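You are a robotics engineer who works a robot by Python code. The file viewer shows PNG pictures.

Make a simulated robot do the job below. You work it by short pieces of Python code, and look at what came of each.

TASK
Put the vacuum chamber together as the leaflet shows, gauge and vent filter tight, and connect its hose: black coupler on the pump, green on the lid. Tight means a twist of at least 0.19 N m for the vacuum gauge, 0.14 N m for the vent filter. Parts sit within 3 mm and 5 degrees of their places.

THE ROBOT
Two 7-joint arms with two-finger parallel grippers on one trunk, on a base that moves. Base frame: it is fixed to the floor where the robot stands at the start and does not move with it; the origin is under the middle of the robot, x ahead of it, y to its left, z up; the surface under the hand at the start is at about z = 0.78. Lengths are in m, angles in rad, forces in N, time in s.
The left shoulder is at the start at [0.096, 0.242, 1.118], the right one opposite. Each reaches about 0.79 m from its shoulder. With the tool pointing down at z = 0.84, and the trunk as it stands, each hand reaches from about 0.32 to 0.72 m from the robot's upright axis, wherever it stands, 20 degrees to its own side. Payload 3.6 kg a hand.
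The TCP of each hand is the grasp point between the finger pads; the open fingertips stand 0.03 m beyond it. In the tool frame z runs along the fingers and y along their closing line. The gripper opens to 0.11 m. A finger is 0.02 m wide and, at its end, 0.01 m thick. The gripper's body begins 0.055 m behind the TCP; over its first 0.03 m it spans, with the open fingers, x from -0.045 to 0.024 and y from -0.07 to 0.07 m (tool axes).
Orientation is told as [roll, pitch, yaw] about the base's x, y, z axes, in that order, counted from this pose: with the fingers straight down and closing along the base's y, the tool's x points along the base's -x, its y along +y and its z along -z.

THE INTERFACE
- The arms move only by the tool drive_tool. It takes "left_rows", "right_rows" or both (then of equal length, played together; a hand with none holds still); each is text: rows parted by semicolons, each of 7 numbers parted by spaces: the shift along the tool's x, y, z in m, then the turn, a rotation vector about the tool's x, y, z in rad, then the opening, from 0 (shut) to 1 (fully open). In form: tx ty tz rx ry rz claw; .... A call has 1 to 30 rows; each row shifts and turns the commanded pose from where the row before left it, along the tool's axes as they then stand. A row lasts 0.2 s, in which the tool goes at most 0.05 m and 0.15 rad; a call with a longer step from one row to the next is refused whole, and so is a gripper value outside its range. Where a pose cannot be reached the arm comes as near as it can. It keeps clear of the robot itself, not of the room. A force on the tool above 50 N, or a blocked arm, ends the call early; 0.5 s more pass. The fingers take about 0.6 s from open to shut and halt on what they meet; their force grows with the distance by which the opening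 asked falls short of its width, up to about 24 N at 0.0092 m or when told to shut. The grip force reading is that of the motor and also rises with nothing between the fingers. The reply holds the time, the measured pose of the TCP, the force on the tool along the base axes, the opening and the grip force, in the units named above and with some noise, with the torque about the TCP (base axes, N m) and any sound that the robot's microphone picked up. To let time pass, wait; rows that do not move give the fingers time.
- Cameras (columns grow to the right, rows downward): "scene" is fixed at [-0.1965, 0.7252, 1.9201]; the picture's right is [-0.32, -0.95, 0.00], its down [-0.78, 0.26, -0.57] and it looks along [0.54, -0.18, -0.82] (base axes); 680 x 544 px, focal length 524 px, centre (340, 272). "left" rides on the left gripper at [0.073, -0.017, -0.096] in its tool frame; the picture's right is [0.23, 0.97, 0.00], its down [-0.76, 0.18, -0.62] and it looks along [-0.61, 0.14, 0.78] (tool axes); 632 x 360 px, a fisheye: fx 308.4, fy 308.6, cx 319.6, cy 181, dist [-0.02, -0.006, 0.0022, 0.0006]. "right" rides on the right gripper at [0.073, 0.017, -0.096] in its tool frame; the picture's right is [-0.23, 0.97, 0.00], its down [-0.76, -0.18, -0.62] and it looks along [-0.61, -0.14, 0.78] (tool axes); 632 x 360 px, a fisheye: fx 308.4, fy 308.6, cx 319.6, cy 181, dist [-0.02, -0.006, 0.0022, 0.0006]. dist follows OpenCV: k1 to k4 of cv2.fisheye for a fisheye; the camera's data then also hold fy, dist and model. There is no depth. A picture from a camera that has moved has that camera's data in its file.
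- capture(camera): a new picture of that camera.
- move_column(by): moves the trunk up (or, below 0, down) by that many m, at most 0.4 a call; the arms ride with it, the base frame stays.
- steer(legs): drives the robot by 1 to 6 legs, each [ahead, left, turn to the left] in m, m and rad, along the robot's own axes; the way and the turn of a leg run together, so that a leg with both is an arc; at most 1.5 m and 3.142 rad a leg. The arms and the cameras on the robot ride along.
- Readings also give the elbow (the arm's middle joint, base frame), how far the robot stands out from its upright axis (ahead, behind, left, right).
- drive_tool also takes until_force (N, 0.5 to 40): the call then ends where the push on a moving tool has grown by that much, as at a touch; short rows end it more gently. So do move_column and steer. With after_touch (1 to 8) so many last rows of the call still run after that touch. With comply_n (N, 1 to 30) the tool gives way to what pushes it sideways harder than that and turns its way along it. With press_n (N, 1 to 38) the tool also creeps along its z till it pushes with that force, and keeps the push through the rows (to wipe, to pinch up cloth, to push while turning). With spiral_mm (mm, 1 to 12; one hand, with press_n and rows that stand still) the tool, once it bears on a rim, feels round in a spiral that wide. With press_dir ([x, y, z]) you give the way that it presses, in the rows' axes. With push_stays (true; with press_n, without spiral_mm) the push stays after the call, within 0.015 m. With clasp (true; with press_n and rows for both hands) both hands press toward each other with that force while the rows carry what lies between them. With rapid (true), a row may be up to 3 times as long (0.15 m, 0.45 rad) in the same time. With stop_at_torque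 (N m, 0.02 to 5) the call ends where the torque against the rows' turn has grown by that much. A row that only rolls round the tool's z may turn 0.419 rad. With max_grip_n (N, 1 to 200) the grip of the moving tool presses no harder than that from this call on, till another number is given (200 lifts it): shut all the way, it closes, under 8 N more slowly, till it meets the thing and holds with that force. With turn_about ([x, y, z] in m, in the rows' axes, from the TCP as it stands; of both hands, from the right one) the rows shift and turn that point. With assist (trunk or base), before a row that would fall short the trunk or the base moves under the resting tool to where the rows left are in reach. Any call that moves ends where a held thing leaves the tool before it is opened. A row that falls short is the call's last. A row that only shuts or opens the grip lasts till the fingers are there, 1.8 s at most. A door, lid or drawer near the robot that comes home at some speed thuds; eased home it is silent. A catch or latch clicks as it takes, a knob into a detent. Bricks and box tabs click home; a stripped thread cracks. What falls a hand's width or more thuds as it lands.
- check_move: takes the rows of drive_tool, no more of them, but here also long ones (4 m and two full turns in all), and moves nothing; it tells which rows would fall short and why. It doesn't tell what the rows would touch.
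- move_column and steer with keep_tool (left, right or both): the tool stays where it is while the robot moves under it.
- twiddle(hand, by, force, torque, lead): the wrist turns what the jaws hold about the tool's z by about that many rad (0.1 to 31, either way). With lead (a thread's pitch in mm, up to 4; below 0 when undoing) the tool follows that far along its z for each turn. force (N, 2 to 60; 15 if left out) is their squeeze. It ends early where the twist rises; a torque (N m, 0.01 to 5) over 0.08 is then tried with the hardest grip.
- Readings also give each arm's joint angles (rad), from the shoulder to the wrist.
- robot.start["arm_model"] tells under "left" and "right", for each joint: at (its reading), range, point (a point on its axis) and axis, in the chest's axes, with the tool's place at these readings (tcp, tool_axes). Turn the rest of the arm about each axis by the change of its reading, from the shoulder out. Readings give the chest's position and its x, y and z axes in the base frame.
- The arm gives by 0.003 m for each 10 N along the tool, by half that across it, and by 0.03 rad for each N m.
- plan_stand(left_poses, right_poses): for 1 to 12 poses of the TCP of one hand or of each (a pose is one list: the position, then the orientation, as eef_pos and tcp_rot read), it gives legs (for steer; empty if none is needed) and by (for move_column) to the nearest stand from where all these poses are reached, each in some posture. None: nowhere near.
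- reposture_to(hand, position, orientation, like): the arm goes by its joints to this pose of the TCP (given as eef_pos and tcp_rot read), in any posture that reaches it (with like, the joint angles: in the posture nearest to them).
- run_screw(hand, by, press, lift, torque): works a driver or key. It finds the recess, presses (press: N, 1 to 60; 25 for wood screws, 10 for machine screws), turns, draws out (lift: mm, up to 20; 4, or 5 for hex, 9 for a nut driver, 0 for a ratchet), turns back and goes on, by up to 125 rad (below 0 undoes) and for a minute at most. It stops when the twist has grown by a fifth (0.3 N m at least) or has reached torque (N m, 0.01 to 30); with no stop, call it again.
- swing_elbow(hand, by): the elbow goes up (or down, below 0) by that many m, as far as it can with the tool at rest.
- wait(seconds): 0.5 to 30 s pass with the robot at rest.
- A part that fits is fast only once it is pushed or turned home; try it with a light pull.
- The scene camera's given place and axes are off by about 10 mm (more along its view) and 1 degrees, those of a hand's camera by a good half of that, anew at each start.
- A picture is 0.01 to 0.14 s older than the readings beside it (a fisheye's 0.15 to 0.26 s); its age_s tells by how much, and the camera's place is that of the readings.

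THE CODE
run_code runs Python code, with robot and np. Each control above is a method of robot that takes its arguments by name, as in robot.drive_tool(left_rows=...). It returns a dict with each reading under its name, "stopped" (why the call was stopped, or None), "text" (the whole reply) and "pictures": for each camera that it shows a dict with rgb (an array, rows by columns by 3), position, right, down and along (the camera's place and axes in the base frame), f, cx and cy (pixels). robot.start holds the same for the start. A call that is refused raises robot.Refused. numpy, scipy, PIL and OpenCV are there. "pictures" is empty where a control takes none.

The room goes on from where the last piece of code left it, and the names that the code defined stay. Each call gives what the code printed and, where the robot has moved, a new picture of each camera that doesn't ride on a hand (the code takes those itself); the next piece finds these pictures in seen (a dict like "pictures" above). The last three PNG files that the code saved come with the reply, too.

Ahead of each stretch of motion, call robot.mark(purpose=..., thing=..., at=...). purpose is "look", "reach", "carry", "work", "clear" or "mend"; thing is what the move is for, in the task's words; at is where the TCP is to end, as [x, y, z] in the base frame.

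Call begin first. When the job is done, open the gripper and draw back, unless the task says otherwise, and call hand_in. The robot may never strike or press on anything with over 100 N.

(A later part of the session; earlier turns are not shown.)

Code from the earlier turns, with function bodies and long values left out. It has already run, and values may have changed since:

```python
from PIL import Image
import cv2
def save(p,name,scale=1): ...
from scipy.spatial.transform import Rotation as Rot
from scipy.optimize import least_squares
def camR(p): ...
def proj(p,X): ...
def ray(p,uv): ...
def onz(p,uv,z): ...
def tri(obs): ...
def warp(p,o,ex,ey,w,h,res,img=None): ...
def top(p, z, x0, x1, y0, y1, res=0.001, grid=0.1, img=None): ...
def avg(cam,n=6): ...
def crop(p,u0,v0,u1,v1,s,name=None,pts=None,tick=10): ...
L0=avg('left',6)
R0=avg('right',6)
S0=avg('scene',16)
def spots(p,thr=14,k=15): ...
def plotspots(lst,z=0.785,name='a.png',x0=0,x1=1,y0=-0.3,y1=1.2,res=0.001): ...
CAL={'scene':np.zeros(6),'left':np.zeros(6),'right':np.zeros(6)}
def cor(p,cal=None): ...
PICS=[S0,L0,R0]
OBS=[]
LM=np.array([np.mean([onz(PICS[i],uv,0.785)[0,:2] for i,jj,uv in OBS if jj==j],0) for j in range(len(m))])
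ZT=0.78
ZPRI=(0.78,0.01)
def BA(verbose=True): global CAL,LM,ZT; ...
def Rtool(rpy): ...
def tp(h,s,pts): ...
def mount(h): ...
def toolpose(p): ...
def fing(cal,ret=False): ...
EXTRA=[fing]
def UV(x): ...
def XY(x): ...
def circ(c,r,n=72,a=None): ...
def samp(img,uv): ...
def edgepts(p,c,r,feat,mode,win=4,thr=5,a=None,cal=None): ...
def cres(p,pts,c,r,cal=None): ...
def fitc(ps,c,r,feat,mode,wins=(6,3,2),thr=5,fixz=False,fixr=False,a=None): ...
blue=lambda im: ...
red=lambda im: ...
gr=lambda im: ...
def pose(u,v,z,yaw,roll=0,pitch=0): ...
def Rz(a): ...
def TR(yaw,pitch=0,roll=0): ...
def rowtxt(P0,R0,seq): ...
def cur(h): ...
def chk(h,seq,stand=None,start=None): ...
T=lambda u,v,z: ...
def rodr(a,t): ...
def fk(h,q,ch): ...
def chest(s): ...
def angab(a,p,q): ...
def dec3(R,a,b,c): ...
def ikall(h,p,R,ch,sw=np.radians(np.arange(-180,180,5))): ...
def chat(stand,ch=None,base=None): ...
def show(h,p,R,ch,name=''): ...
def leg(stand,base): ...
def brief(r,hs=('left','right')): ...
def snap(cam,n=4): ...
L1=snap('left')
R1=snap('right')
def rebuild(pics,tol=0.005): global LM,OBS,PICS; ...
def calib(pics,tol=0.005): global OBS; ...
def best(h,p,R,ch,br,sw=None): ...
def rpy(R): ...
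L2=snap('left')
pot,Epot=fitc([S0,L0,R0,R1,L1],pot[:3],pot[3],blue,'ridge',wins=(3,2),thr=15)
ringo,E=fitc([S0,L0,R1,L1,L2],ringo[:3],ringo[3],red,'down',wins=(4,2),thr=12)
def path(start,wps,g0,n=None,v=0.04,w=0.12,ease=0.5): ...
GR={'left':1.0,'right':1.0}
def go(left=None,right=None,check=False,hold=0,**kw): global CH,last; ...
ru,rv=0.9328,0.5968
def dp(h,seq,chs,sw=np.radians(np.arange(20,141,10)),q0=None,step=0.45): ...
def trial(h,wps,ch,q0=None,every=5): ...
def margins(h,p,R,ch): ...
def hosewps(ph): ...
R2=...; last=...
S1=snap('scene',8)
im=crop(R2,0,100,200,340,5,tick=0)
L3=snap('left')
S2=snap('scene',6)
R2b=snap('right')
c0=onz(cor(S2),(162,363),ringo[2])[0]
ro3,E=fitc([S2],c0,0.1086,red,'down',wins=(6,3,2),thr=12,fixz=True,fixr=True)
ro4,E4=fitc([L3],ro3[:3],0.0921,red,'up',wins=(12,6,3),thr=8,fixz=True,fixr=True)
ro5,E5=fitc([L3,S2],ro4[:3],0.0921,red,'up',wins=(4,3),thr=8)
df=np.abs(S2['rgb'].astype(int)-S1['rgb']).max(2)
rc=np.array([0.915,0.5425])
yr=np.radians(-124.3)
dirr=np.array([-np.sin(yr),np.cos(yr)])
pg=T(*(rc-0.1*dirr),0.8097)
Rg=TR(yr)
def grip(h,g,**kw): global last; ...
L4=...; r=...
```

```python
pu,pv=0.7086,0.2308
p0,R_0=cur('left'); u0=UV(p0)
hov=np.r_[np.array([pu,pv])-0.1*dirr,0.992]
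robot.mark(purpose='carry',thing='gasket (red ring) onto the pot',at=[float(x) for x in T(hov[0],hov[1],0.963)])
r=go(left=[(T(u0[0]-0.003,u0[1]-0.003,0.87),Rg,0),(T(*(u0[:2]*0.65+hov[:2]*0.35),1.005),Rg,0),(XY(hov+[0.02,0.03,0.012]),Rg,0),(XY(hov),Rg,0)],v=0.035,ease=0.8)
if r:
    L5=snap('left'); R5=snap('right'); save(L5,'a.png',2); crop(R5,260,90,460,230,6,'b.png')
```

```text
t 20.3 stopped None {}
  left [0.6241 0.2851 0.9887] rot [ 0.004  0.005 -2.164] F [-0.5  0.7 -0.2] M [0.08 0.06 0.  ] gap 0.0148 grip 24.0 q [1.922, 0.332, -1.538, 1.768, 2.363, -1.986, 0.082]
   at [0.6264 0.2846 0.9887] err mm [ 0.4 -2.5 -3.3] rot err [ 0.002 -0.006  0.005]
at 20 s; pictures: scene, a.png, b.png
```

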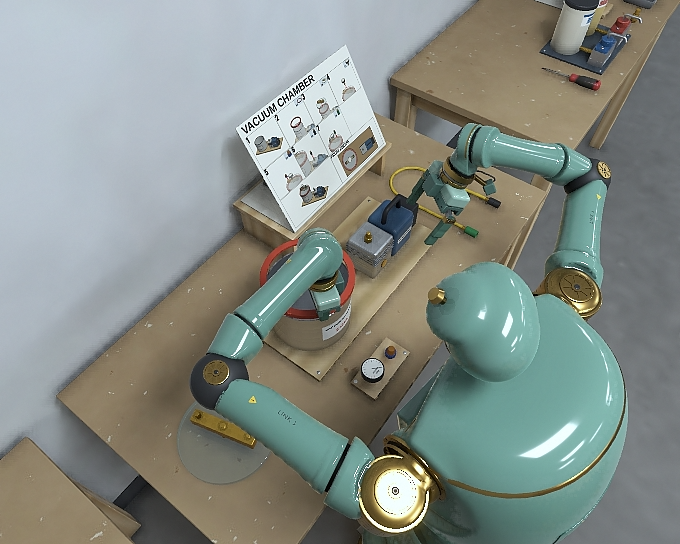

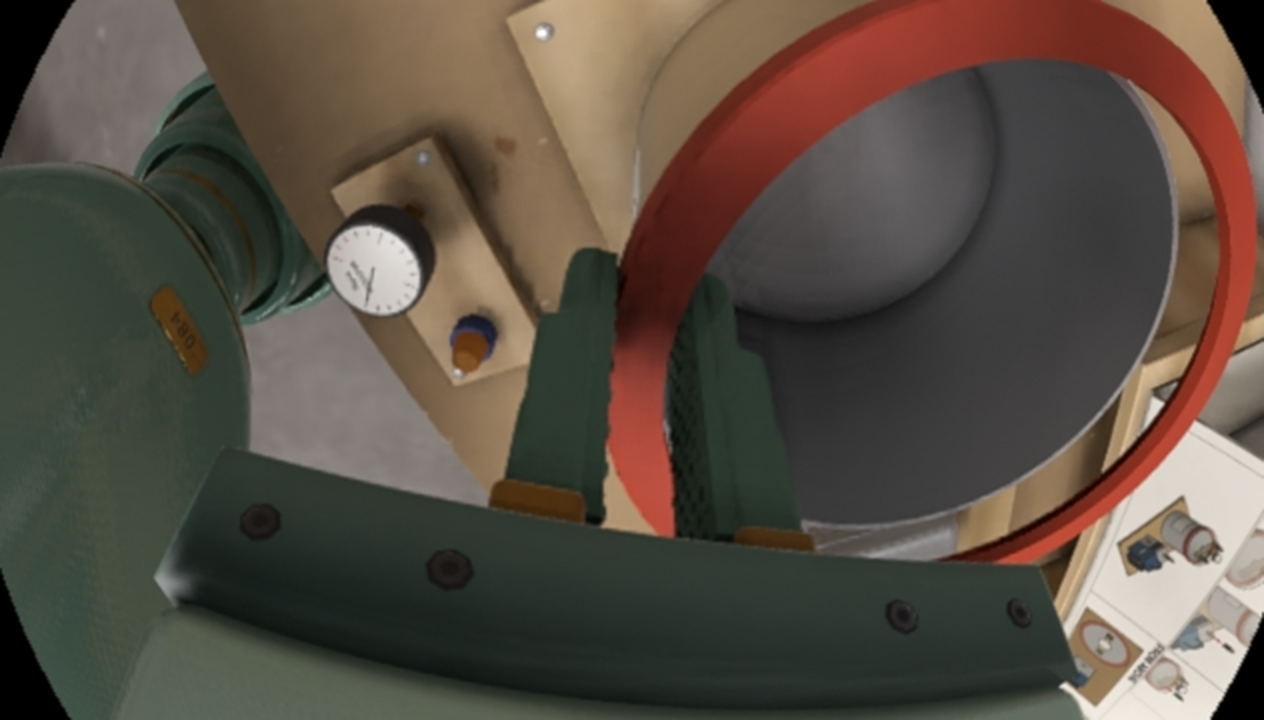

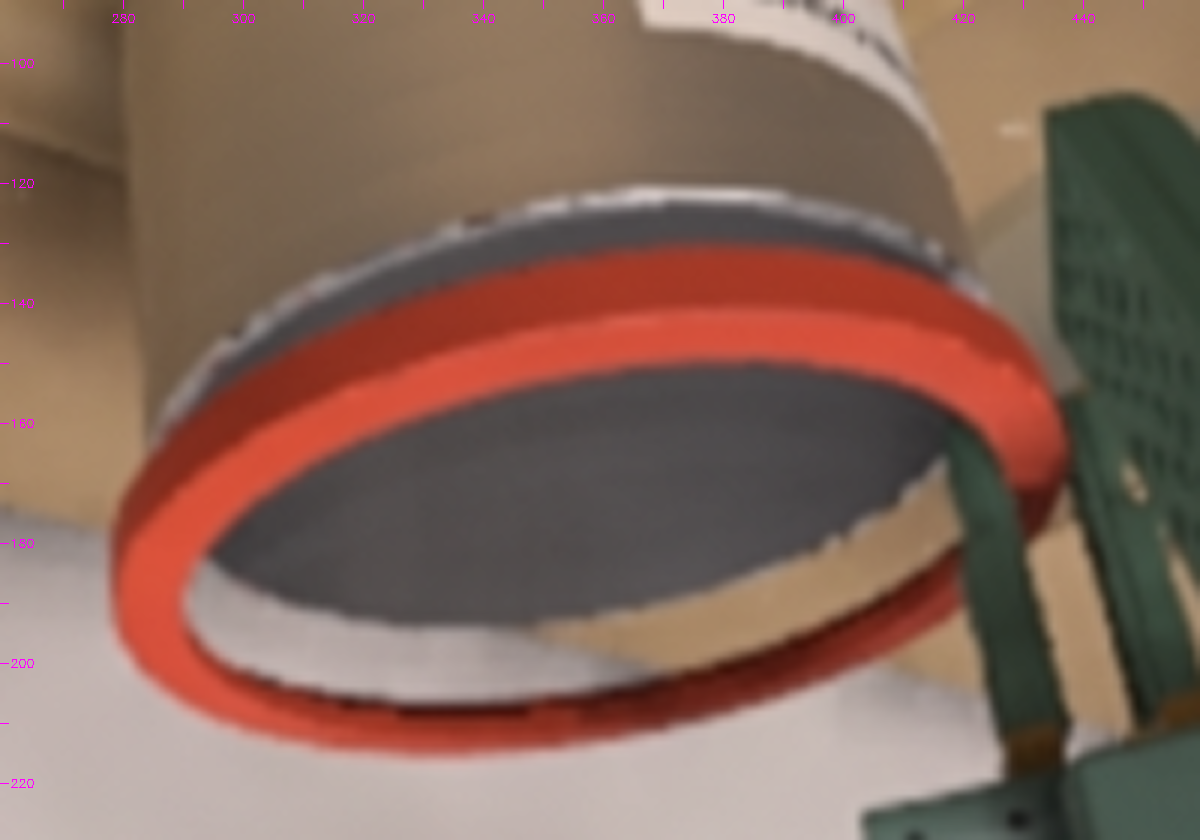

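```python
L4['k']=41;L3['k']=41;L5['k']=25;S1['k']=15
ALL=[S0,L0,R0,L1,R1,L2,S1,R2,L3,L4,L5]
r=calib(ALL,0.005); print(fing(CAL,True)[0])
pot,Epot=fitc([S1,L0,R0,R1,L1,R2],pot[:3],pot[3],blue,'ridge',wins=(3,2),thr=15); print('pot',UV(pot[:3]))
def tcirc(x,r,dz,a):
    return np.array(x[:3])+np.c_[r*np.cos(a),r*np.sin(a),np.full(len(a),dz)]@Rot.from_rotvec([x[3],x[4],0]).as_matrix().T
def gedge(p,x,r,dz,feat,sgn,win,thr,a):
    q=cor(p); uv=proj(q,tcirc(x,r,dz,a)); t=proj(q,tcirc(x,r,dz,a+0.01))-uv; t/=np.linalg.norm(t,axis=1)[:,None]; n=np.c_[t[:,1],-t[:,0]]
    n*=np.sign(((proj(q,tcirc(x,r+0.001,dz,a))-uv)*n).sum(1))[:,None]
    s=np.arange(-win,win+0.01,0.1); F=cv2.GaussianBlur(feat(p['rgb'].astype(float)),(0,0),0.6)
    G=lambda off: samp(F,uv[:,None]+n[:,None]*(s+off)[None,:,None])
    v=G(0.7)-G(-0.7); v=np.abs(v) if sgn==0 else v*sgn
    k=v.argmax(1); h,w=F.shape
    ok=(v.max(1)>thr)&(k>0)&(k<len(s)-1)&(uv[:,0]>3)&(uv[:,0]<w-4)&(uv[:,1]>3)&(uv[:,1]<h-4)
    return (uv+n*s[k][:,None])[ok],a[ok],n[ok]
def fitg(items,x0,wins=(4,2),sig=(1,1,1,1,1),ex=(),quiet=False):
    """items: (pic, r or fn(x), dz or fn(x), feat, sgn, thr, angles)"""
    x0=np.array(list(x0)+list(ex),float); x=x0.copy(); val=lambda z,x: z(x) if callable(z) else z
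    for win in wins:
        E=[gedge(p,x,val(r,x),val(dz,x),ft,sg,win,thr,a) for p,r,dz,ft,sg,thr,a in items]
        Q=[cor(it[0]) for it in items]
        def res(y): return [((proj(q,tcirc(y,val(it[1],y),val(it[2],y),e[1]))-e[0])*e[2]).sum(1) if len(e[1]) else np.zeros(0) for q,it,e in zip(Q,items,E)]
        x=least_squares(lambda y:np.concatenate(res(y)+[(y-x0)[:5]/sig]),x,loss='cauchy',f_scale=0.4,x_scale=0.001).x
    if not quiet: print('c',np.round(UV(x[:3]),4),'tilt',np.round(UV([x[3],x[4],0])[:2],4),'ex',np.round(x[5:],4),[(len(e),round(float(np.median(abs(e))),2)) for e in res(x) if len(e)])
    return x,E
AA=np.linspace(0,2*np.pi,150,endpoint=False)
def facing(p,c,lim=0.15,sg=1):
    v=cor(p)['position'][:2]-c[:2]; return AA[sg*np.cos(AA-np.arctan2(v[1],v[0]))>lim]
R_=lambda im: im[...,0]
p0,R_0=toolpose(L5); c0=p0+R_0@[0,0.1,0.017]
S5=snap('scene')
def ringitems(ps,c0): 
    it=[]
    for p in ps: it+=[(p,lambda x:x[5],0,red,-1,6,AA),(p,lambda x:x[6],0,red,1,8,AA)]
    return it
for ps in ([R5,L5],[R5,L5,S5]):
    xr,E=fitg(ringitems(ps,c0),np.r_[c0,0,0],wins=(5,3,2),ex=(0.1082,0.092))
for p,e in [(R5,0),(L5,1)]:
    fitg([(p,xr[5],0,red,-1,6,AA),(p,xr[6],0,red,1,8,AA)],xr[:5],wins=(3,2),sig=(1,1,1,1,1))
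for p in (R2,R5,L5):
    x,_=fitc([p],pot[:3],pot[3],blue,'ridge',wins=(3,2),thr=15,fixr=True); print('  pot',UV(x[:3]))
    x,_=fitc([p],pot[:3],pot[3],blue,'ridge',wins=(3,2),thr=15,fixr=True,fixz=True); print('  pot',UV(x[:3]))
ov=lambda p: np.vstack([proj(cor(p),tcirc(xr,xr[5],0,AA)),proj(cor(p),tcirc(xr,xr[6],0,AA)),proj(cor(p),tcirc(xr,xr[5],-0.014,AA)),proj(cor(p),circ(pot[:3],pot[3],150))])
crop(R5,260,90,460,230,6,'b.png',pts=ov(R5)); crop(L5,280,0,632,300,3,'a.png',pts=ov(L5),tick=20)
```

```text
41 landmarks [36, 21, 12, 11, 20, 8, 23, 2, 3, 5, 1]
scene [-11.5  -0.6 -32.8  13.5   5.    4.7] sd [2.1 3.  1.4 2.1 1.5 0.9]
left [ -0.7  -0.2  -6.2   3.1   2.8 -10. ] sd [0.2 0.9 1.  0.9 0.7 0.5]
right [ 0.3 -2.4 -1.  -6.1  4.4  9. ] sd [0.3 0.9 1.  0.8 0.6 0.5]
ZT 0.7837 0.0013 rms [0.12, 0.18, 0.17, 0.27, 0.2, 0.16, 0.12, 0.21, 0.4, 0.35, 0.37]
[0.00976138 0.05606566 0.02514994]
[0.4569 0.5884 0.9459 0.0983] [(120, 0.2), (115, 0.13), (105, 0.31), (96, 0.29), (48, 0.2), (67, 0.18)]
pot [0.70819566 0.2311784  0.94594191]
c [0.7115 0.232  0.9753] tilt [ 0.0053 -0.0015] ex [0.1094 0.0912] [(134, 0.48), (86, 0.55), (41, 0.56), (93, 0.47)]
c [0.7103 0.229  0.9746] tilt [-0.0259  0.0141] ex [0.1089 0.0919] [(85, 0.5), (139, 0.23), (17, 1.86), (62, 0.83), (87, 0.35), (85, 0.31)]
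c [0.7102 0.2292 0.9744] tilt [-0.0278  0.0156] ex [] [(84, 0.42), (139, 0.25)]
c [0.7103 0.2315 0.9768] tilt [0.0202 0.0131] ex [] [(19, 1.03), (107, 0.2)]
[0.4566 0.5868 0.9472 0.0983] [(66, 0.18)]
  pot [0.70708062 0.23003072 0.94716233]
[0.4568 0.5884 0.9459 0.0983] [(66, 0.2)]
  pot [0.70806671 0.23123114 0.94594197]
[0.4573 0.5838 0.9477 0.0983] [(43, 0.26)]
  pot [0.70599221 0.22715299 0.94771068]
[0.4575 0.5862 0.9459 0.0983] [(43, 0.3)]
  pot [0.70742829 0.22903205 0.94594192]
[0.4606 0.5879 0.9451 0.0983] [(53, 0.18)]
  pot [0.71094113 0.22866413 0.94507035]
[0.4592 0.5886 0.9459 0.0983] [(52, 0.21)]
  pot [0.71021383 0.23010055 0.94594185]
at 20 s; pictures: b.png, a.png
```

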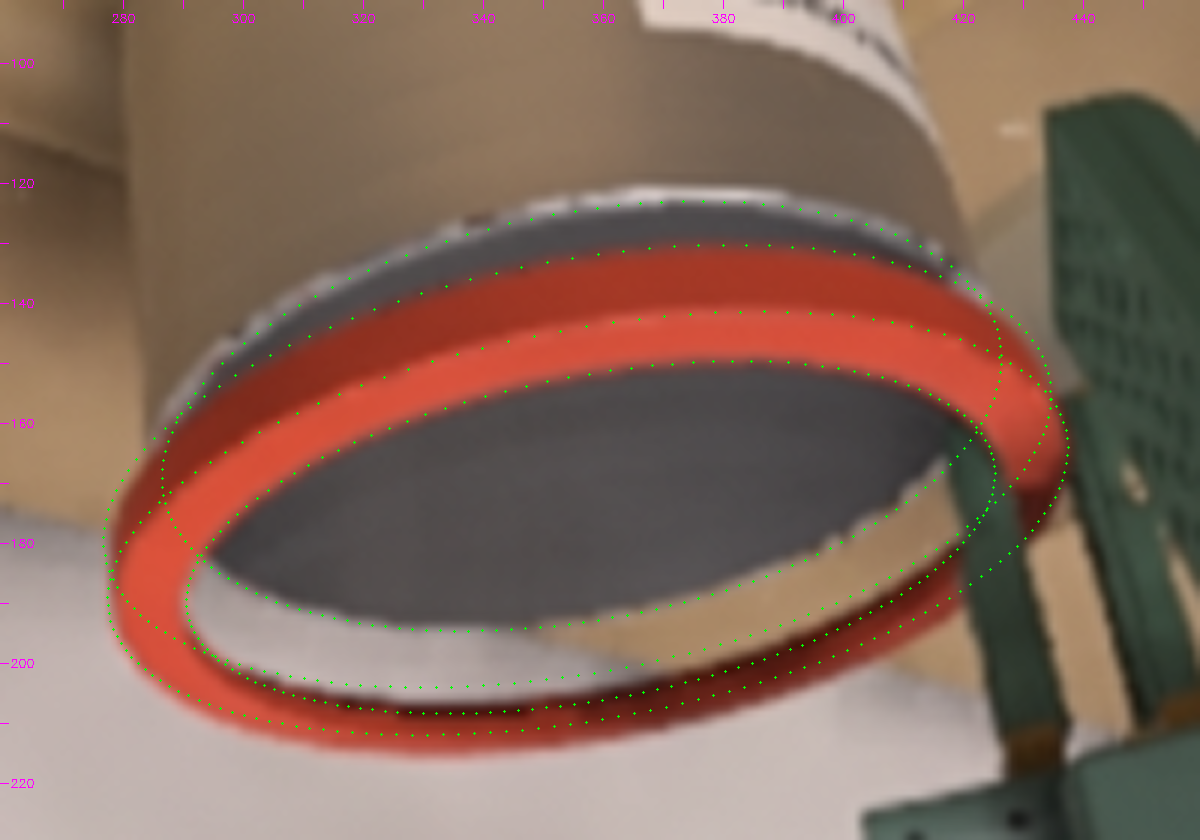

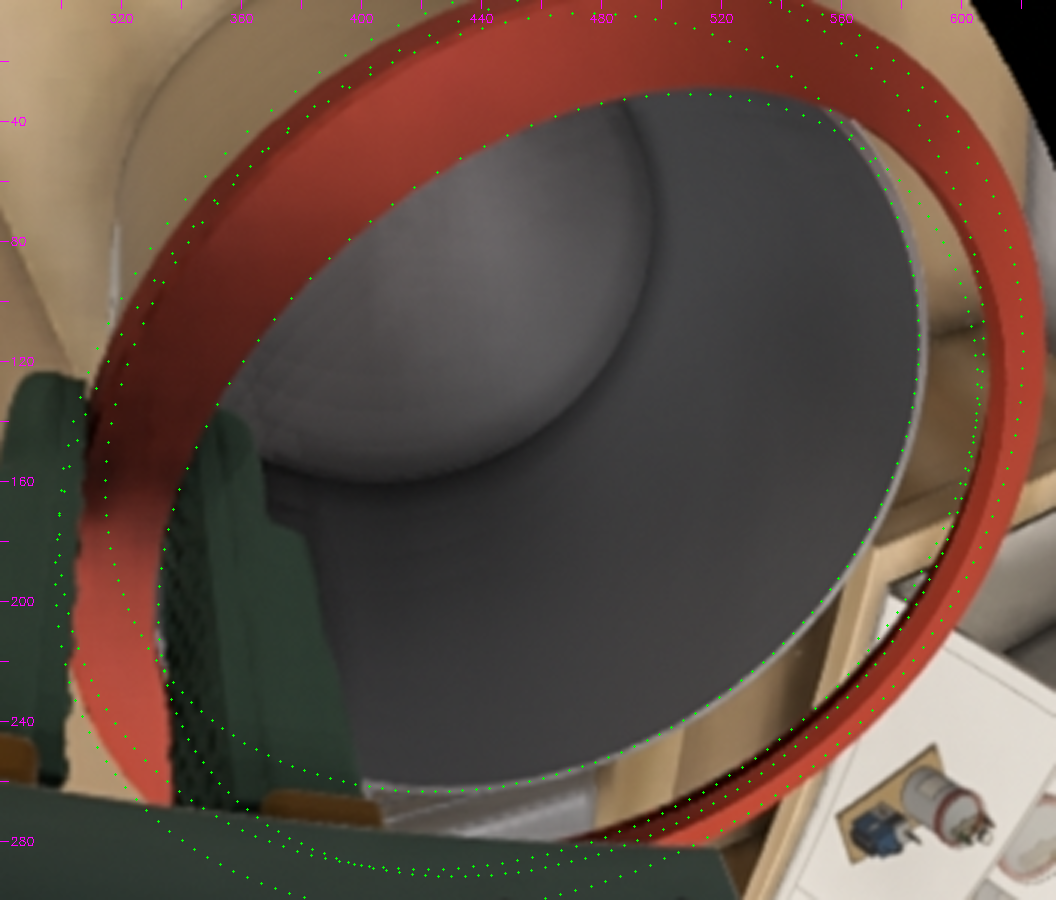

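```python
def ringitems(p,c,ro,ri,hh):
    return [(p,ro,0,red,-1,8,facing(p,c,0.45,-1)),(p,ro,hh,red,-1,6,facing(p,c,0.75,1)),(p,ri,0,red,1,8,facing(p,c,0.1,1))]
ro_,ri_,hh_=(lambda x:x[5]),(lambda x:x[6]),(lambda x:-x[7])
c0=T(0.711,0.231,0.9765)
for ps in ([R5,L5],[R5,L5,S5]):
    xr,E=fitg(sum([ringitems(p,c0,ro_,ri_,hh_) for p in ps],[]),np.r_[c0,0,0],wins=(6,3,2),ex=(0.1082,0.092,0.014))
for p in (R5,L5):
    fitg(ringitems(p,c0,xr[5],xr[6],-xr[7]),xr[:5],wins=(3,2))
    fitg(ringitems(p,c0,xr[5],xr[6],-xr[7]),np.r_[xr[:3],0,0],wins=(3,2),sig=(1,1,1e-5,1e-5,1e-5))
for p in (R2,R2b,R5):
    print(np.round(UV(toolpose(p)[0]),4),np.round(rpy(toolpose(p)[1]),4),proj(cor(p),T(0.70,0,0.91)))
    g0=R2['rgb'][20:110,170:280].mean(2).astype(np.float32); g1=p['rgb'][20:110,170:280].mean(2).astype(np.float32)
    print('   shift',cv2.findTransformECC(g0,g1,np.eye(2,3,dtype=np.float32),cv2.MOTION_TRANSLATION)[1][:,2])
crop(R5,260,90,460,230,6,'b.png',pts=ov(R5)); crop(L5,280,0,632,300,3,'a.png',pts=ov(L5),tick=20)
```

```text
c [0.7112 0.2295 0.9777] tilt [-0.0055 -0.0104] ex [0.1082 0.0932 0.015 ] [(52, 0.29), (34, 0.11), (70, 0.1), (32, 0.2), (19, 0.14), (58, 0.22)]
c [0.7111 0.2294 0.9777] tilt [-0.0058 -0.01  ] ex [0.1082 0.0932 0.015 ] [(52, 0.23), (34, 0.1), (70, 0.11), (32, 0.2), (18, 0.15), (60, 0.29), (30, 0.92), (21, 0.2), (35, 0.3)]
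c [0.7116 0.231  0.9768] tilt [-0.0013 -0.007 ] ex [] [(52, 0.1), (34, 0.1), (70, 0.09)]
c [0.7103 0.2298 0.9777] tilt [-0. -0.] ex [] [(51, 0.2), (34, 0.2), (70, 0.11)]
c [0.7113 0.2299 0.9783] tilt [-0.0009 -0.0105] ex [] [(32, 0.16), (19, 0.22), (55, 0.13)]
c [0.7112 0.2297 0.9777] tilt [-0. -0.] ex [] [(30, 1.4), (19, 0.3), (59, 0.2)]
[0.55   0.0109 1.091 ] [-1.4000e-03 -4.5230e-01  1.4949e+00] [[201.42094196  82.05370622]]
   shift [-2.5497528e-08 -1.0805730e-08]
[0.5511 0.0107 1.0905] [-0.0031 -0.4524  1.4976] [[201.97686468  81.44308534]]
   shift [-0.01001064 -0.60057306]
[0.5512 0.0103 1.0903] [-0.0027 -0.4521  1.4973] [[202.23983892  81.71612068]]
   shift [ 0.01312834 -0.57549584]
at 20 s; pictures: b.png, a.png
```

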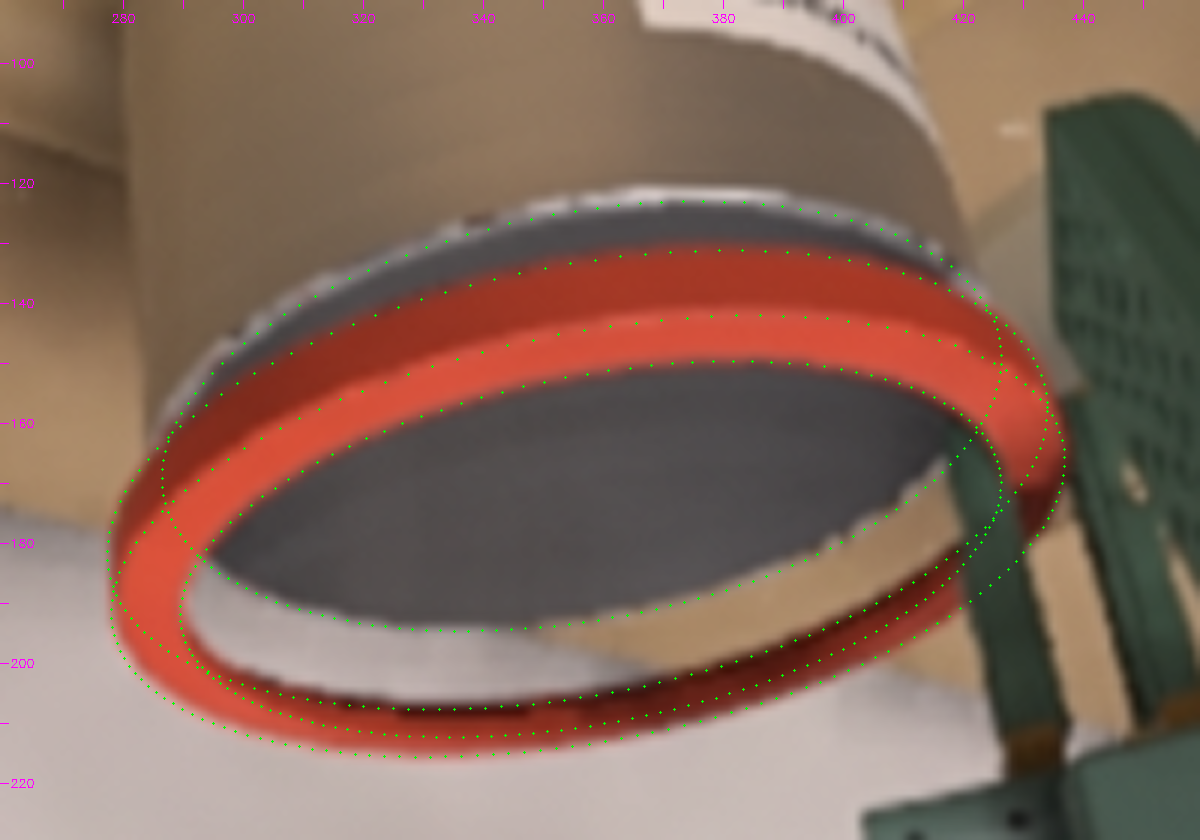

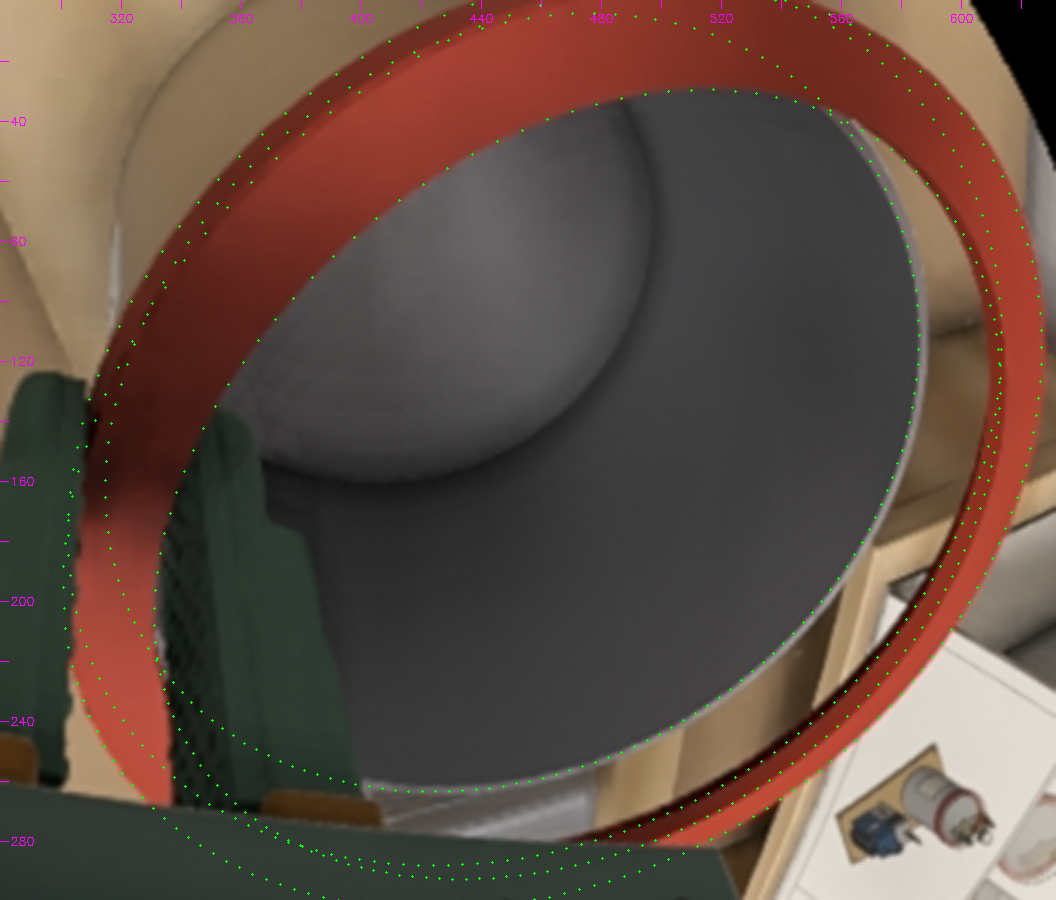

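```python
p0,R_0=toolpose(L5)
def rotT(w): return Rot.from_rotvec(XY(w)).as_matrix()
R1_=rotT([0.002,0.007,0])@R_0
seq=[(p0+XY([-0.0012,0,-dz]),R1_,0) for dz in (0.006,0.011,0.015,0.019,0.022,0.025,0.027,0.029,0.031,0.033)]
r=robot.drive_tool(left_rows=rowtxt(p0,R_0,seq),until_force=5); last=r; brief(r,['left'])
L6=snap('left'); R6=snap('right'); print(UV(toolpose(L6)[0]))
c0=xr[:3]+toolpose(L6)[0]-p0
x6,_=fitg(ringitems(R6,c0,0.1082,0.0932,-0.015)+ringitems(L6,c0,0.1082,0.0932,-0.015),np.r_[c0,0,0],wins=(5,3,2))
save(L6,'a.png',2); crop(R6,260,90,460,230,6,'b.png')
```

```text
t 22.7 stopped stopped in row 9 (left hand): the force on the tool changed by as much as was asked; the commanded pose now lies on the row's line, as far along as the tool got {}
  left [0.6231 0.2854 0.9638] rot [ 0.     0.004 -2.164] F [ 0.9  0.2 -0.8] M [ 0.08  0.12 -0.04] gap 0.0148 grip 23.7 q [1.868, 0.335, -1.552, 1.789, 2.292, -1.955, 0.079]
[0.62484128 0.28536088 0.96420646]
c [0.7095 0.2297 0.9524] tilt [-0.0102 -0.0104] ex [] [(52, 0.31), (34, 0.1), (70, 0.1), (32, 0.2), (19, 0.28), (58, 0.4)]
at 23 s; pictures: scene, a.png, b.png
```

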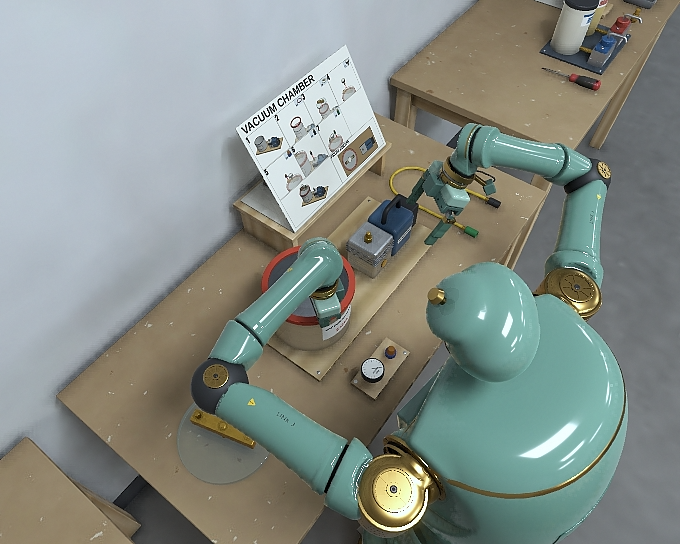

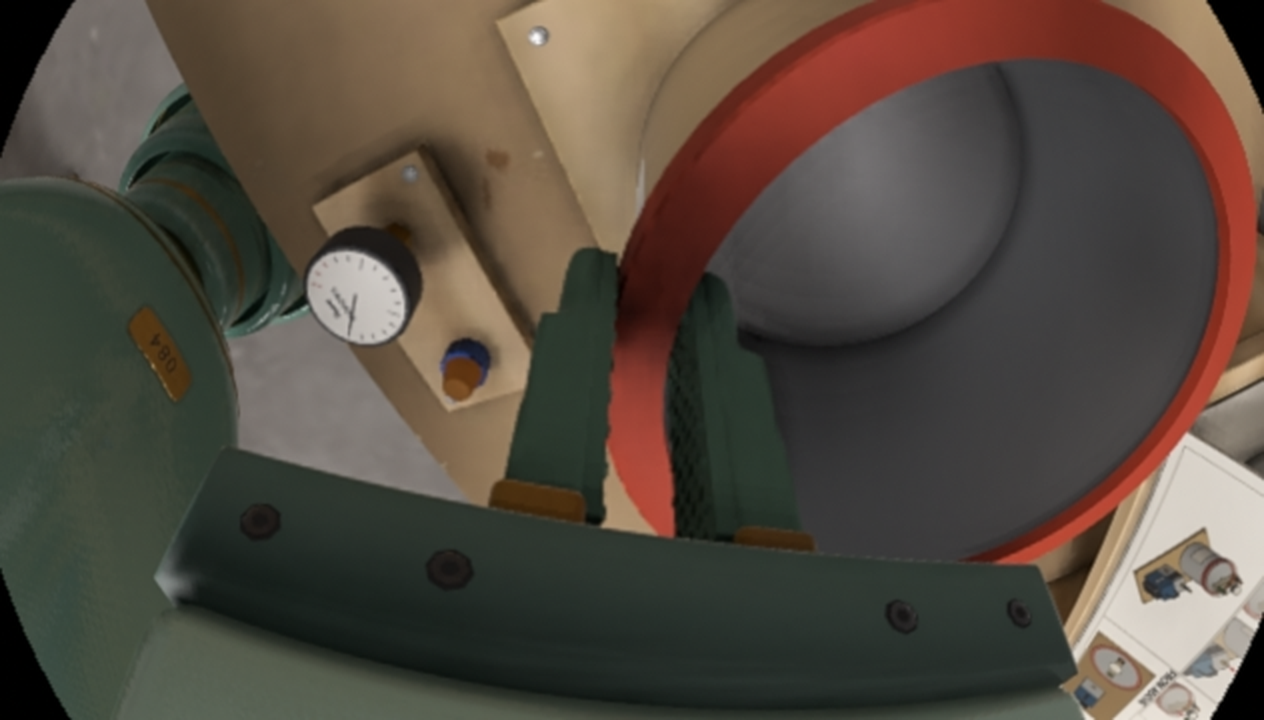

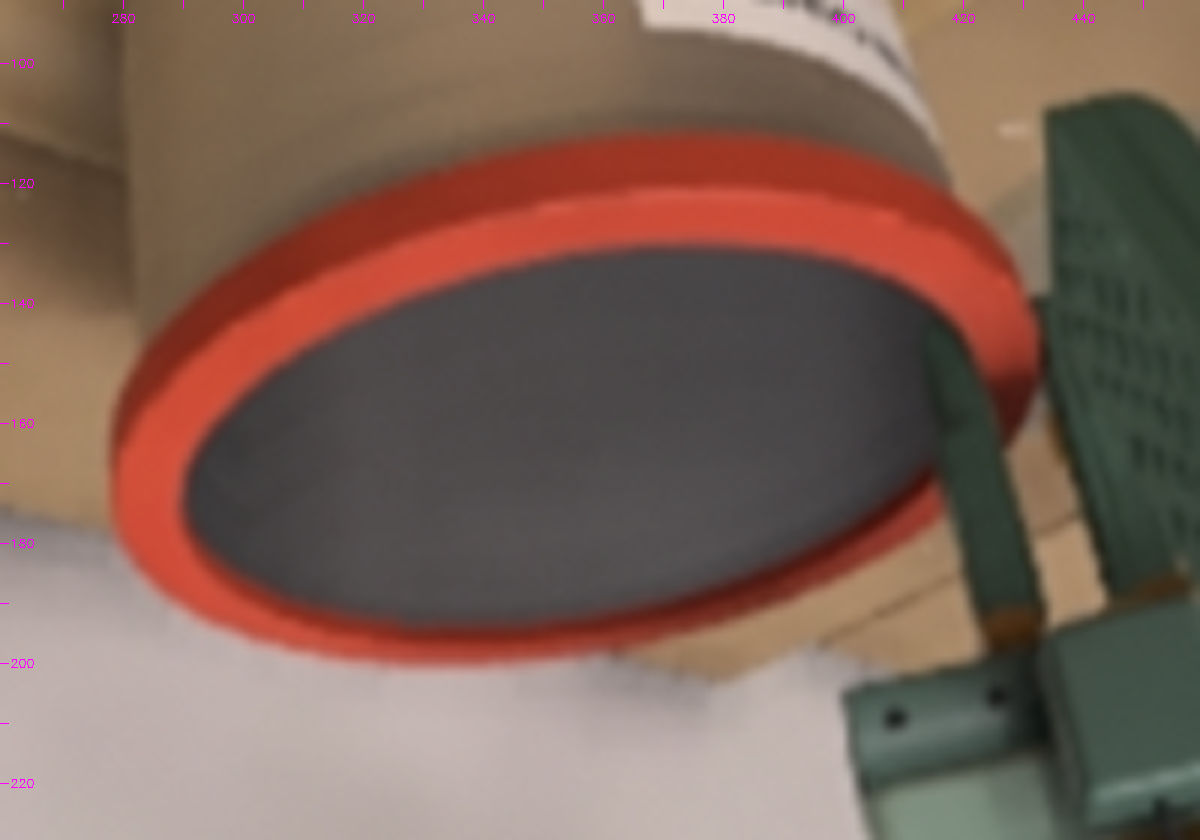

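```python
robot.mark(purpose='work',thing='gasket (red ring): press home on the rim',at=[float(x) for x in toolpose(L6)[0]-[0,0,0.001]])
r=robot.drive_tool(left_rows='0 0 0 0 0 0 0; '*5+'0 0 0 0 0 0 0',press_n=10); last=r; print(r['text'][:700]); brief(r,['left'])
L7=snap('left'); R7=snap('right'); print(UV(toolpose(L7)[0]))
x6,_=fitg(ringitems(R7,c0,0.1082,0.0932,-0.015)+ringitems(L7,c0,0.1082,0.0932,-0.015),x6,wins=(3,2))
crop(R7,260,90,460,230,6,'b.png')
```

```text
t: 24.0
left_eef_pos: [0.356, 0.5857, 0.9638]
left_tcp_rot: [0.005, 0.002, -1.566]
left_contact_force: [0.4, -0.9, 8.4]
left_mean force: [0.81, -0.07, 8.18]
left_ft_torque: [-0.03, 0.08, 0.0]
left_finger_gap: 0.0148
left_gripper_force: 23.9
left_joint angles: [1.864, 0.339, -1.55, 1.791, 2.286, -1.951, 0.077]
left_elbow: [0.1769, 0.8141, 1.1457]
right_eef_pos: [0.4504, 0.3157, 1.0897]
right_tcp_rot: [-0.001, -0.451, 1.494]
right_contact_force: [0.1, 0.0, 0.2]
right_mean force: [0.03, -0.14, -0.1]
right_ft_torque: [0.01, -0.06, -0.02]
right_finger_gap: 0.1101
right_gripper_force: 0.0
right_joint angles: [1.876, 1.227, -1.15, 2.161, 2.492, -1.834, 0.541]
right_elbow: [0.383, -0.0253, 1.1399]
l
t 24.0 stopped None {}
  left [0.6231 0.2855 0.9638] rot [ 5.000e-03  2.000e-03 -2.161e+00] F [-0.2 -1.   8.4] M [0.02 0.08 0.  ] gap 0.0148 grip 23.9 q [1.864, 0.339, -1.55, 1.791, 2.286, -1.951, 0.077]
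[0.62391453 0.28572837 0.96305903]
c [0.7087 0.2304 0.9521] tilt [-0.0103 -0.008 ] ex [] [(52, 0.11), (34, 0.11), (70, 0.19), (32, 0.22), (19, 0.22), (56, 0.23)]
at 24 s; pictures: scene, b.png
```

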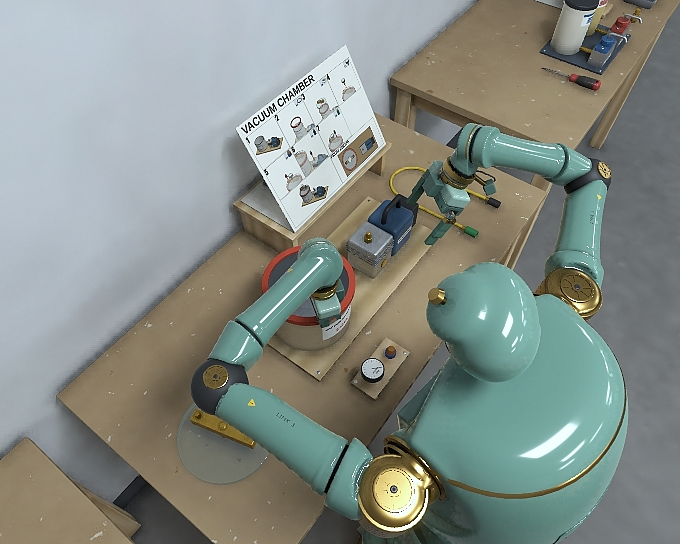

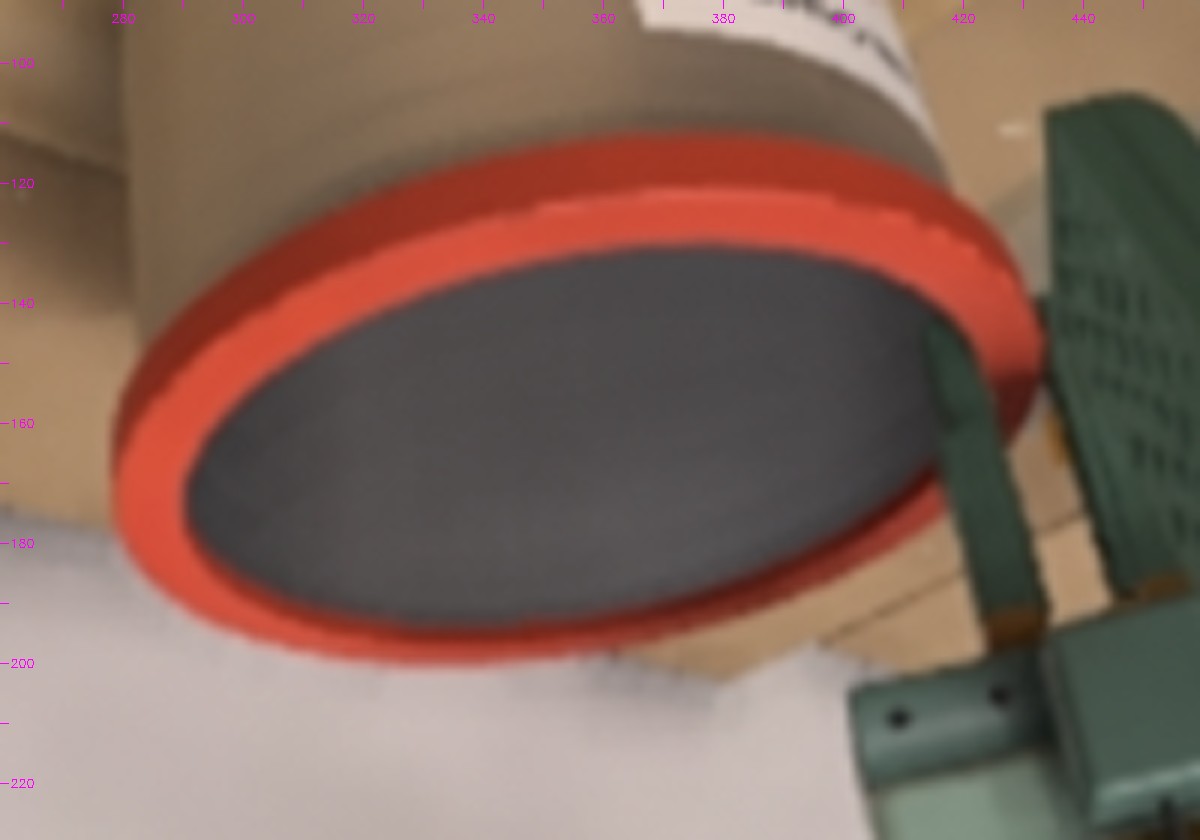

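```python
def cor(p,cal=None,dp=None):
    d=(cal or CAL)[p['cam']]+(p.get('dp',0) if dp is None else dp)
    if '_R' not in p: p['_R']=camR(p)
    R=p['_R']; q={k:p[k] for k in ('f','fy','cx','cy','dist','model','rgb') if k in p}
    q['position']=p['position']+d[:3]@R
    q['right'],q['down'],q['along']=Rot.from_rotvec(d[3:]).as_matrix().T@R
    return q
def BA(verbose=True):
    global LM,ZT,CAL
    n=len(LM); hp=[i for i,p in enumerate(PICS) if p['cam']!='scene']
    idx=[np.array([k for k,o in enumerate(OBS) if o[0]==i],int) for i in range(len(PICS))]
    jj=np.array([o[1] for o in OBS]); UVo=np.array([o[2] for o in OBS]); m=19+6*len(hp); cache={}
    def un(x): return {'scene':x[:6],'left':x[6:12],'right':x[12:18]},x[18],x[19:m].reshape(-1,6),x[m:].reshape(-1,2)
    def f(x,raw=False):
        cal,z,dps,lm=un(x); X=np.c_[lm,np.full(n,z)]; r=np.zeros((len(OBS),2))
        for i,p in enumerate(PICS):
            if len(idx[i]): r[idx[i]]=proj(cor(p,cal,dps[hp.index(i)] if i in hp else 0),X[jj[idx[i]]])-UVo[idx[i]]
        if raw: return r
        r=r.ravel()/0.2; r=r/np.sqrt(np.sqrt(1+r**2/4))
        pr=[cal['scene'][:3]/[0.008,0.008,0.02],cal['scene'][3:]/0.012]+[np.r_[cal[h][:3]/0.004,cal[h][3:]/0.007] for h in ['left','right']]
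        key=x[6:18].tobytes()
        if key not in cache: cache[key]=np.concatenate([e(cal) for e in EXTRA])
        return np.concatenate([r]+pr+[[(z-ZPRI[0])/ZPRI[1]],(dps/([0.0006]*3+[0.0016]*3)).ravel(),cache[key]])
    x0=np.r_[CAL['scene'],CAL['left'],CAL['right'],ZT,np.ravel([PICS[i].get('dp',np.zeros(6)) for i in hp]),LM.ravel()]
    s=least_squares(f,x0,x_scale=0.01,max_nfev=8)
    CAL,ZT,dps,LM=un(s.x); r=f(s.x,True)
    for i,d_ in zip(hp,dps): PICS[i]['dp']=d_
    sd=np.sqrt(np.diag(np.linalg.pinv(s.jac.T@s.jac)))
    if verbose:
        for k,h in enumerate(['scene','left','right']): print(h,np.round(CAL[h]*1000,1),'sd',np.round(sd[6*k:6*k+6]*1000,1))
        print('ZT',round(ZT,4),round(sd[18],4),'rms',[round(float(np.sqrt((r[i]**2).mean())),2) if len(i) else None for i in idx],'dp rms',np.round(np.sqrt((dps**2).mean(0))*1000,1))
    return r
r=calib(ALL,0.005); print(fing(CAL,True)[0])
pot,Epot=fitc([S1,L0,R0,R1,L1,R2],pot[:3],pot[3],blue,'ridge',wins=(3,2),thr=15); print('pot',UV(pot[:3]))
cs={}
for n,o in [('fl',[(L2,(56,84)),(R1,(403,64.5)),(L1,(173.5,57.5)),(L0,(536.8,76.3))]),('fr',[(L2,(64,108.5)),(R1,(387.8,70.5)),(L1,(157.8,59)),(L0,(524.3,80))]),
            ('bl',[(L2,(190.3,51)),(R1,(428.5,138.5)),(L3,(85,155.5))]),('br',[(L2,(196,84)),(R1,(415,143.5)),(L3,(110,207))]),('barb top',[(L2,(166.5,77.8)),(R1,(421.8,139.5)),(L3,(55.5,209.5))]),
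            ('bl bottom',[(L2,(203,42)),(L3,(116,123))])]:
    X,e=tri([(cor(p),uv) for p,uv in o]);cs[n]=UV(X);print(n,np.round(UV(X),4),e)
bc=(cs['fl']+cs['fr']+cs['bl']+cs['br'])/4; bd=(cs['bl']+cs['br']-cs['fl']-cs['fr'])/2; print('bar centre',bc,'len',np.linalg.norm(bd),'dir',np.arctan2(bd[1],bd[0]),'w',np.linalg.norm(cs['bl']-cs['br']),np.linalg.norm(cs['fl']-cs['fr']))
def liditems(p,c,r,h,thr=2): return [(p,r,0,gr,-1,thr,facing(p,c,0.3,-1)),(p,r,h,gr,-1,thr,facing(p,c,0.3,1))]
c0=T(bc[0],bc[1],ZT+0.012)
xl,E=fitg(sum([liditems(p,c0,lambda x:x[5],lambda x:-x[6]) for p in (S0,L0,L1,R1,L2,L3,L4)],[]),np.r_[c0,0,0],wins=(5,3,2),ex=(0.108,0.012),sig=(1,1,1,1e-5,1e-5))
```

```text
41 landmarks [36, 21, 12, 11, 20, 8, 23, 2, 3, 5, 1]
scene [-10.8   0.4 -29.9  14.2   4.1   5.3] sd [1.6 2.  1.8 1.4 1.2 0.9]
left [-0.8 -1.  -3.7  1.9  2.8 -9.8] sd [0.3 1.1 1.4 1.3 1.2 1.1]
right [ 0.4 -2.9  1.3 -5.2  4.1  9. ] sd [0.3 1.1 1.4 1.5 1.3 1.2]
ZT 0.7827 0.0017 rms [0.04, 0.06, 0.06, 0.11, 0.08, 0.06, 0.04, 0.08, 0.03, 0.04, 0.05] dp rms [0.5 0.5 0.5 0.8 0.9 0.6]
[0.00962406 0.05544831 0.02587909]
[0.4578 0.5887 0.9448 0.0982] [(120, 0.2), (115, 0.2), (105, 0.3), (97, 0.2), (49, 0.1), (66, 0.3)]
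pot [0.70908723 0.23096551 0.9447823 ]
fl [0.5973 0.5687 0.8336] [array([ 0.4, -0.4]), array([ 0. , -0.1]), array([-0.4, -0.1]), array([0.2, 0.1])]
fr [0.6037 0.5434 0.8336] [array([ 0.4, -0.3]), array([-0.1, -0.4]), array([-0.4,  0.2]), array([0.2, 0.1])]
bl [0.7411 0.6077 0.8339] [array([ 0.4, -0.3]), array([-0.2,  0.1]), array([-1. , -0.1])]
br [0.7475 0.5823 0.8336] [array([ 0.5, -0. ]), array([ 0. , -0.1]), array([-0.6,  0.4])]
barb top [0.7303 0.5909 0.8497] [array([0.5, 0.3]), array([ 0.1, -0.2]), array([-0.3,  0.4])]
bl bottom [0.7419 0.6081 0.8098] [array([0.1, 0.2]), array([-0.2, -0.3])]
bar centre [0.67238695 0.57555033 0.83365325] len 0.14901280738766712 dir 0.2642014378686017 w 0.0261196865571956 0.026096016189591266
c [0.6727 0.5758 0.797 ] tilt [-0.  0.] ex [0.108  0.0138] [(61, 0.01), (61, 0.1), (55, 0.1), (61, 0.11), (40, 0.11), (61, 0.1), (46, 0.1), (61, 0.2), (44, 0.25), (29, 0.22), (24, 0.19), (32, 0.29), (24, 0.49), (43, 0.18)]
at 24 s; pictures: none, as the robot has not moved
```

```python
lu,lv=0.6725,0.5757; yl=0.2642
p0,R_0=cur('left'); u0=UV(p0)
robot.mark(purpose='clear',thing='gasket (red ring)',at=[float(x) for x in p0+[0,0,0.04]])
r=grip('left',0.33)
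robot.mark(purpose='reach',thing='lid',at=[float(x) for x in T(lu,lv,0.839)])
r=go(left=[(T(u0[0],u0[1],1.005),TR(yr),0.4),(T(u0[0]+0.005,u0[1]+0.05,1.03),TR(yr+0.45),0.5),(T(0.655,0.49,0.99),TR(-0.6),0.55),(T(lu,lv,0.895),TR(yl),0.55)],v=0.04,w=0.14,ease=0.4)
if r:
    L8=snap('left'); R8=snap('right'); S8=snap('scene'); save(L8,'a.png',2)
    x8,_=fitg(ringitems(R8,x6[:3],0.1082,0.0932,-0.015)+ringitems(S8,x6[:3],0.1082,0.0932,-0.015),x6,wins=(3,2))
    crop(R8,260,90,460,230,6,'b.png')
```

```text
t 25.1 stopped None {}
  left [0.6234 0.2853 0.9637] rot [ 2.000e-03  3.000e-03 -2.164e+00] F [-0.5  0.3  0. ] M [-0.03 -0.02 -0.03] gap 0.0369 grip 0.0 q [1.866, 0.335, -1.552, 1.789, 2.29, -1.953, 0.075]
t 30.4 stopped None {}
  left [0.6699 0.5709 0.8913] rot [0.004 0.004 0.266] F [-0.3  0.3  0.4] M [0.   0.   0.02] gap 0.0605 grip 0.0 q [2.094, 1.105, -2.075, 1.965, 2.079, -1.567, 1.693]
   at [0.6712 0.5726 0.8908] err mm [-1.3 -3.1 -4.2] rot err [0.004 0.004 0.001]
c [0.7093 0.2311 0.9503] tilt [-0.0019  0.0097] ex [] [(52, 0.11), (34, 0.19), (70, 0.19), (52, 0.19), (26, 0.31), (70, 0.1)]
at 30 s; pictures: scene, a.png, b.png
```

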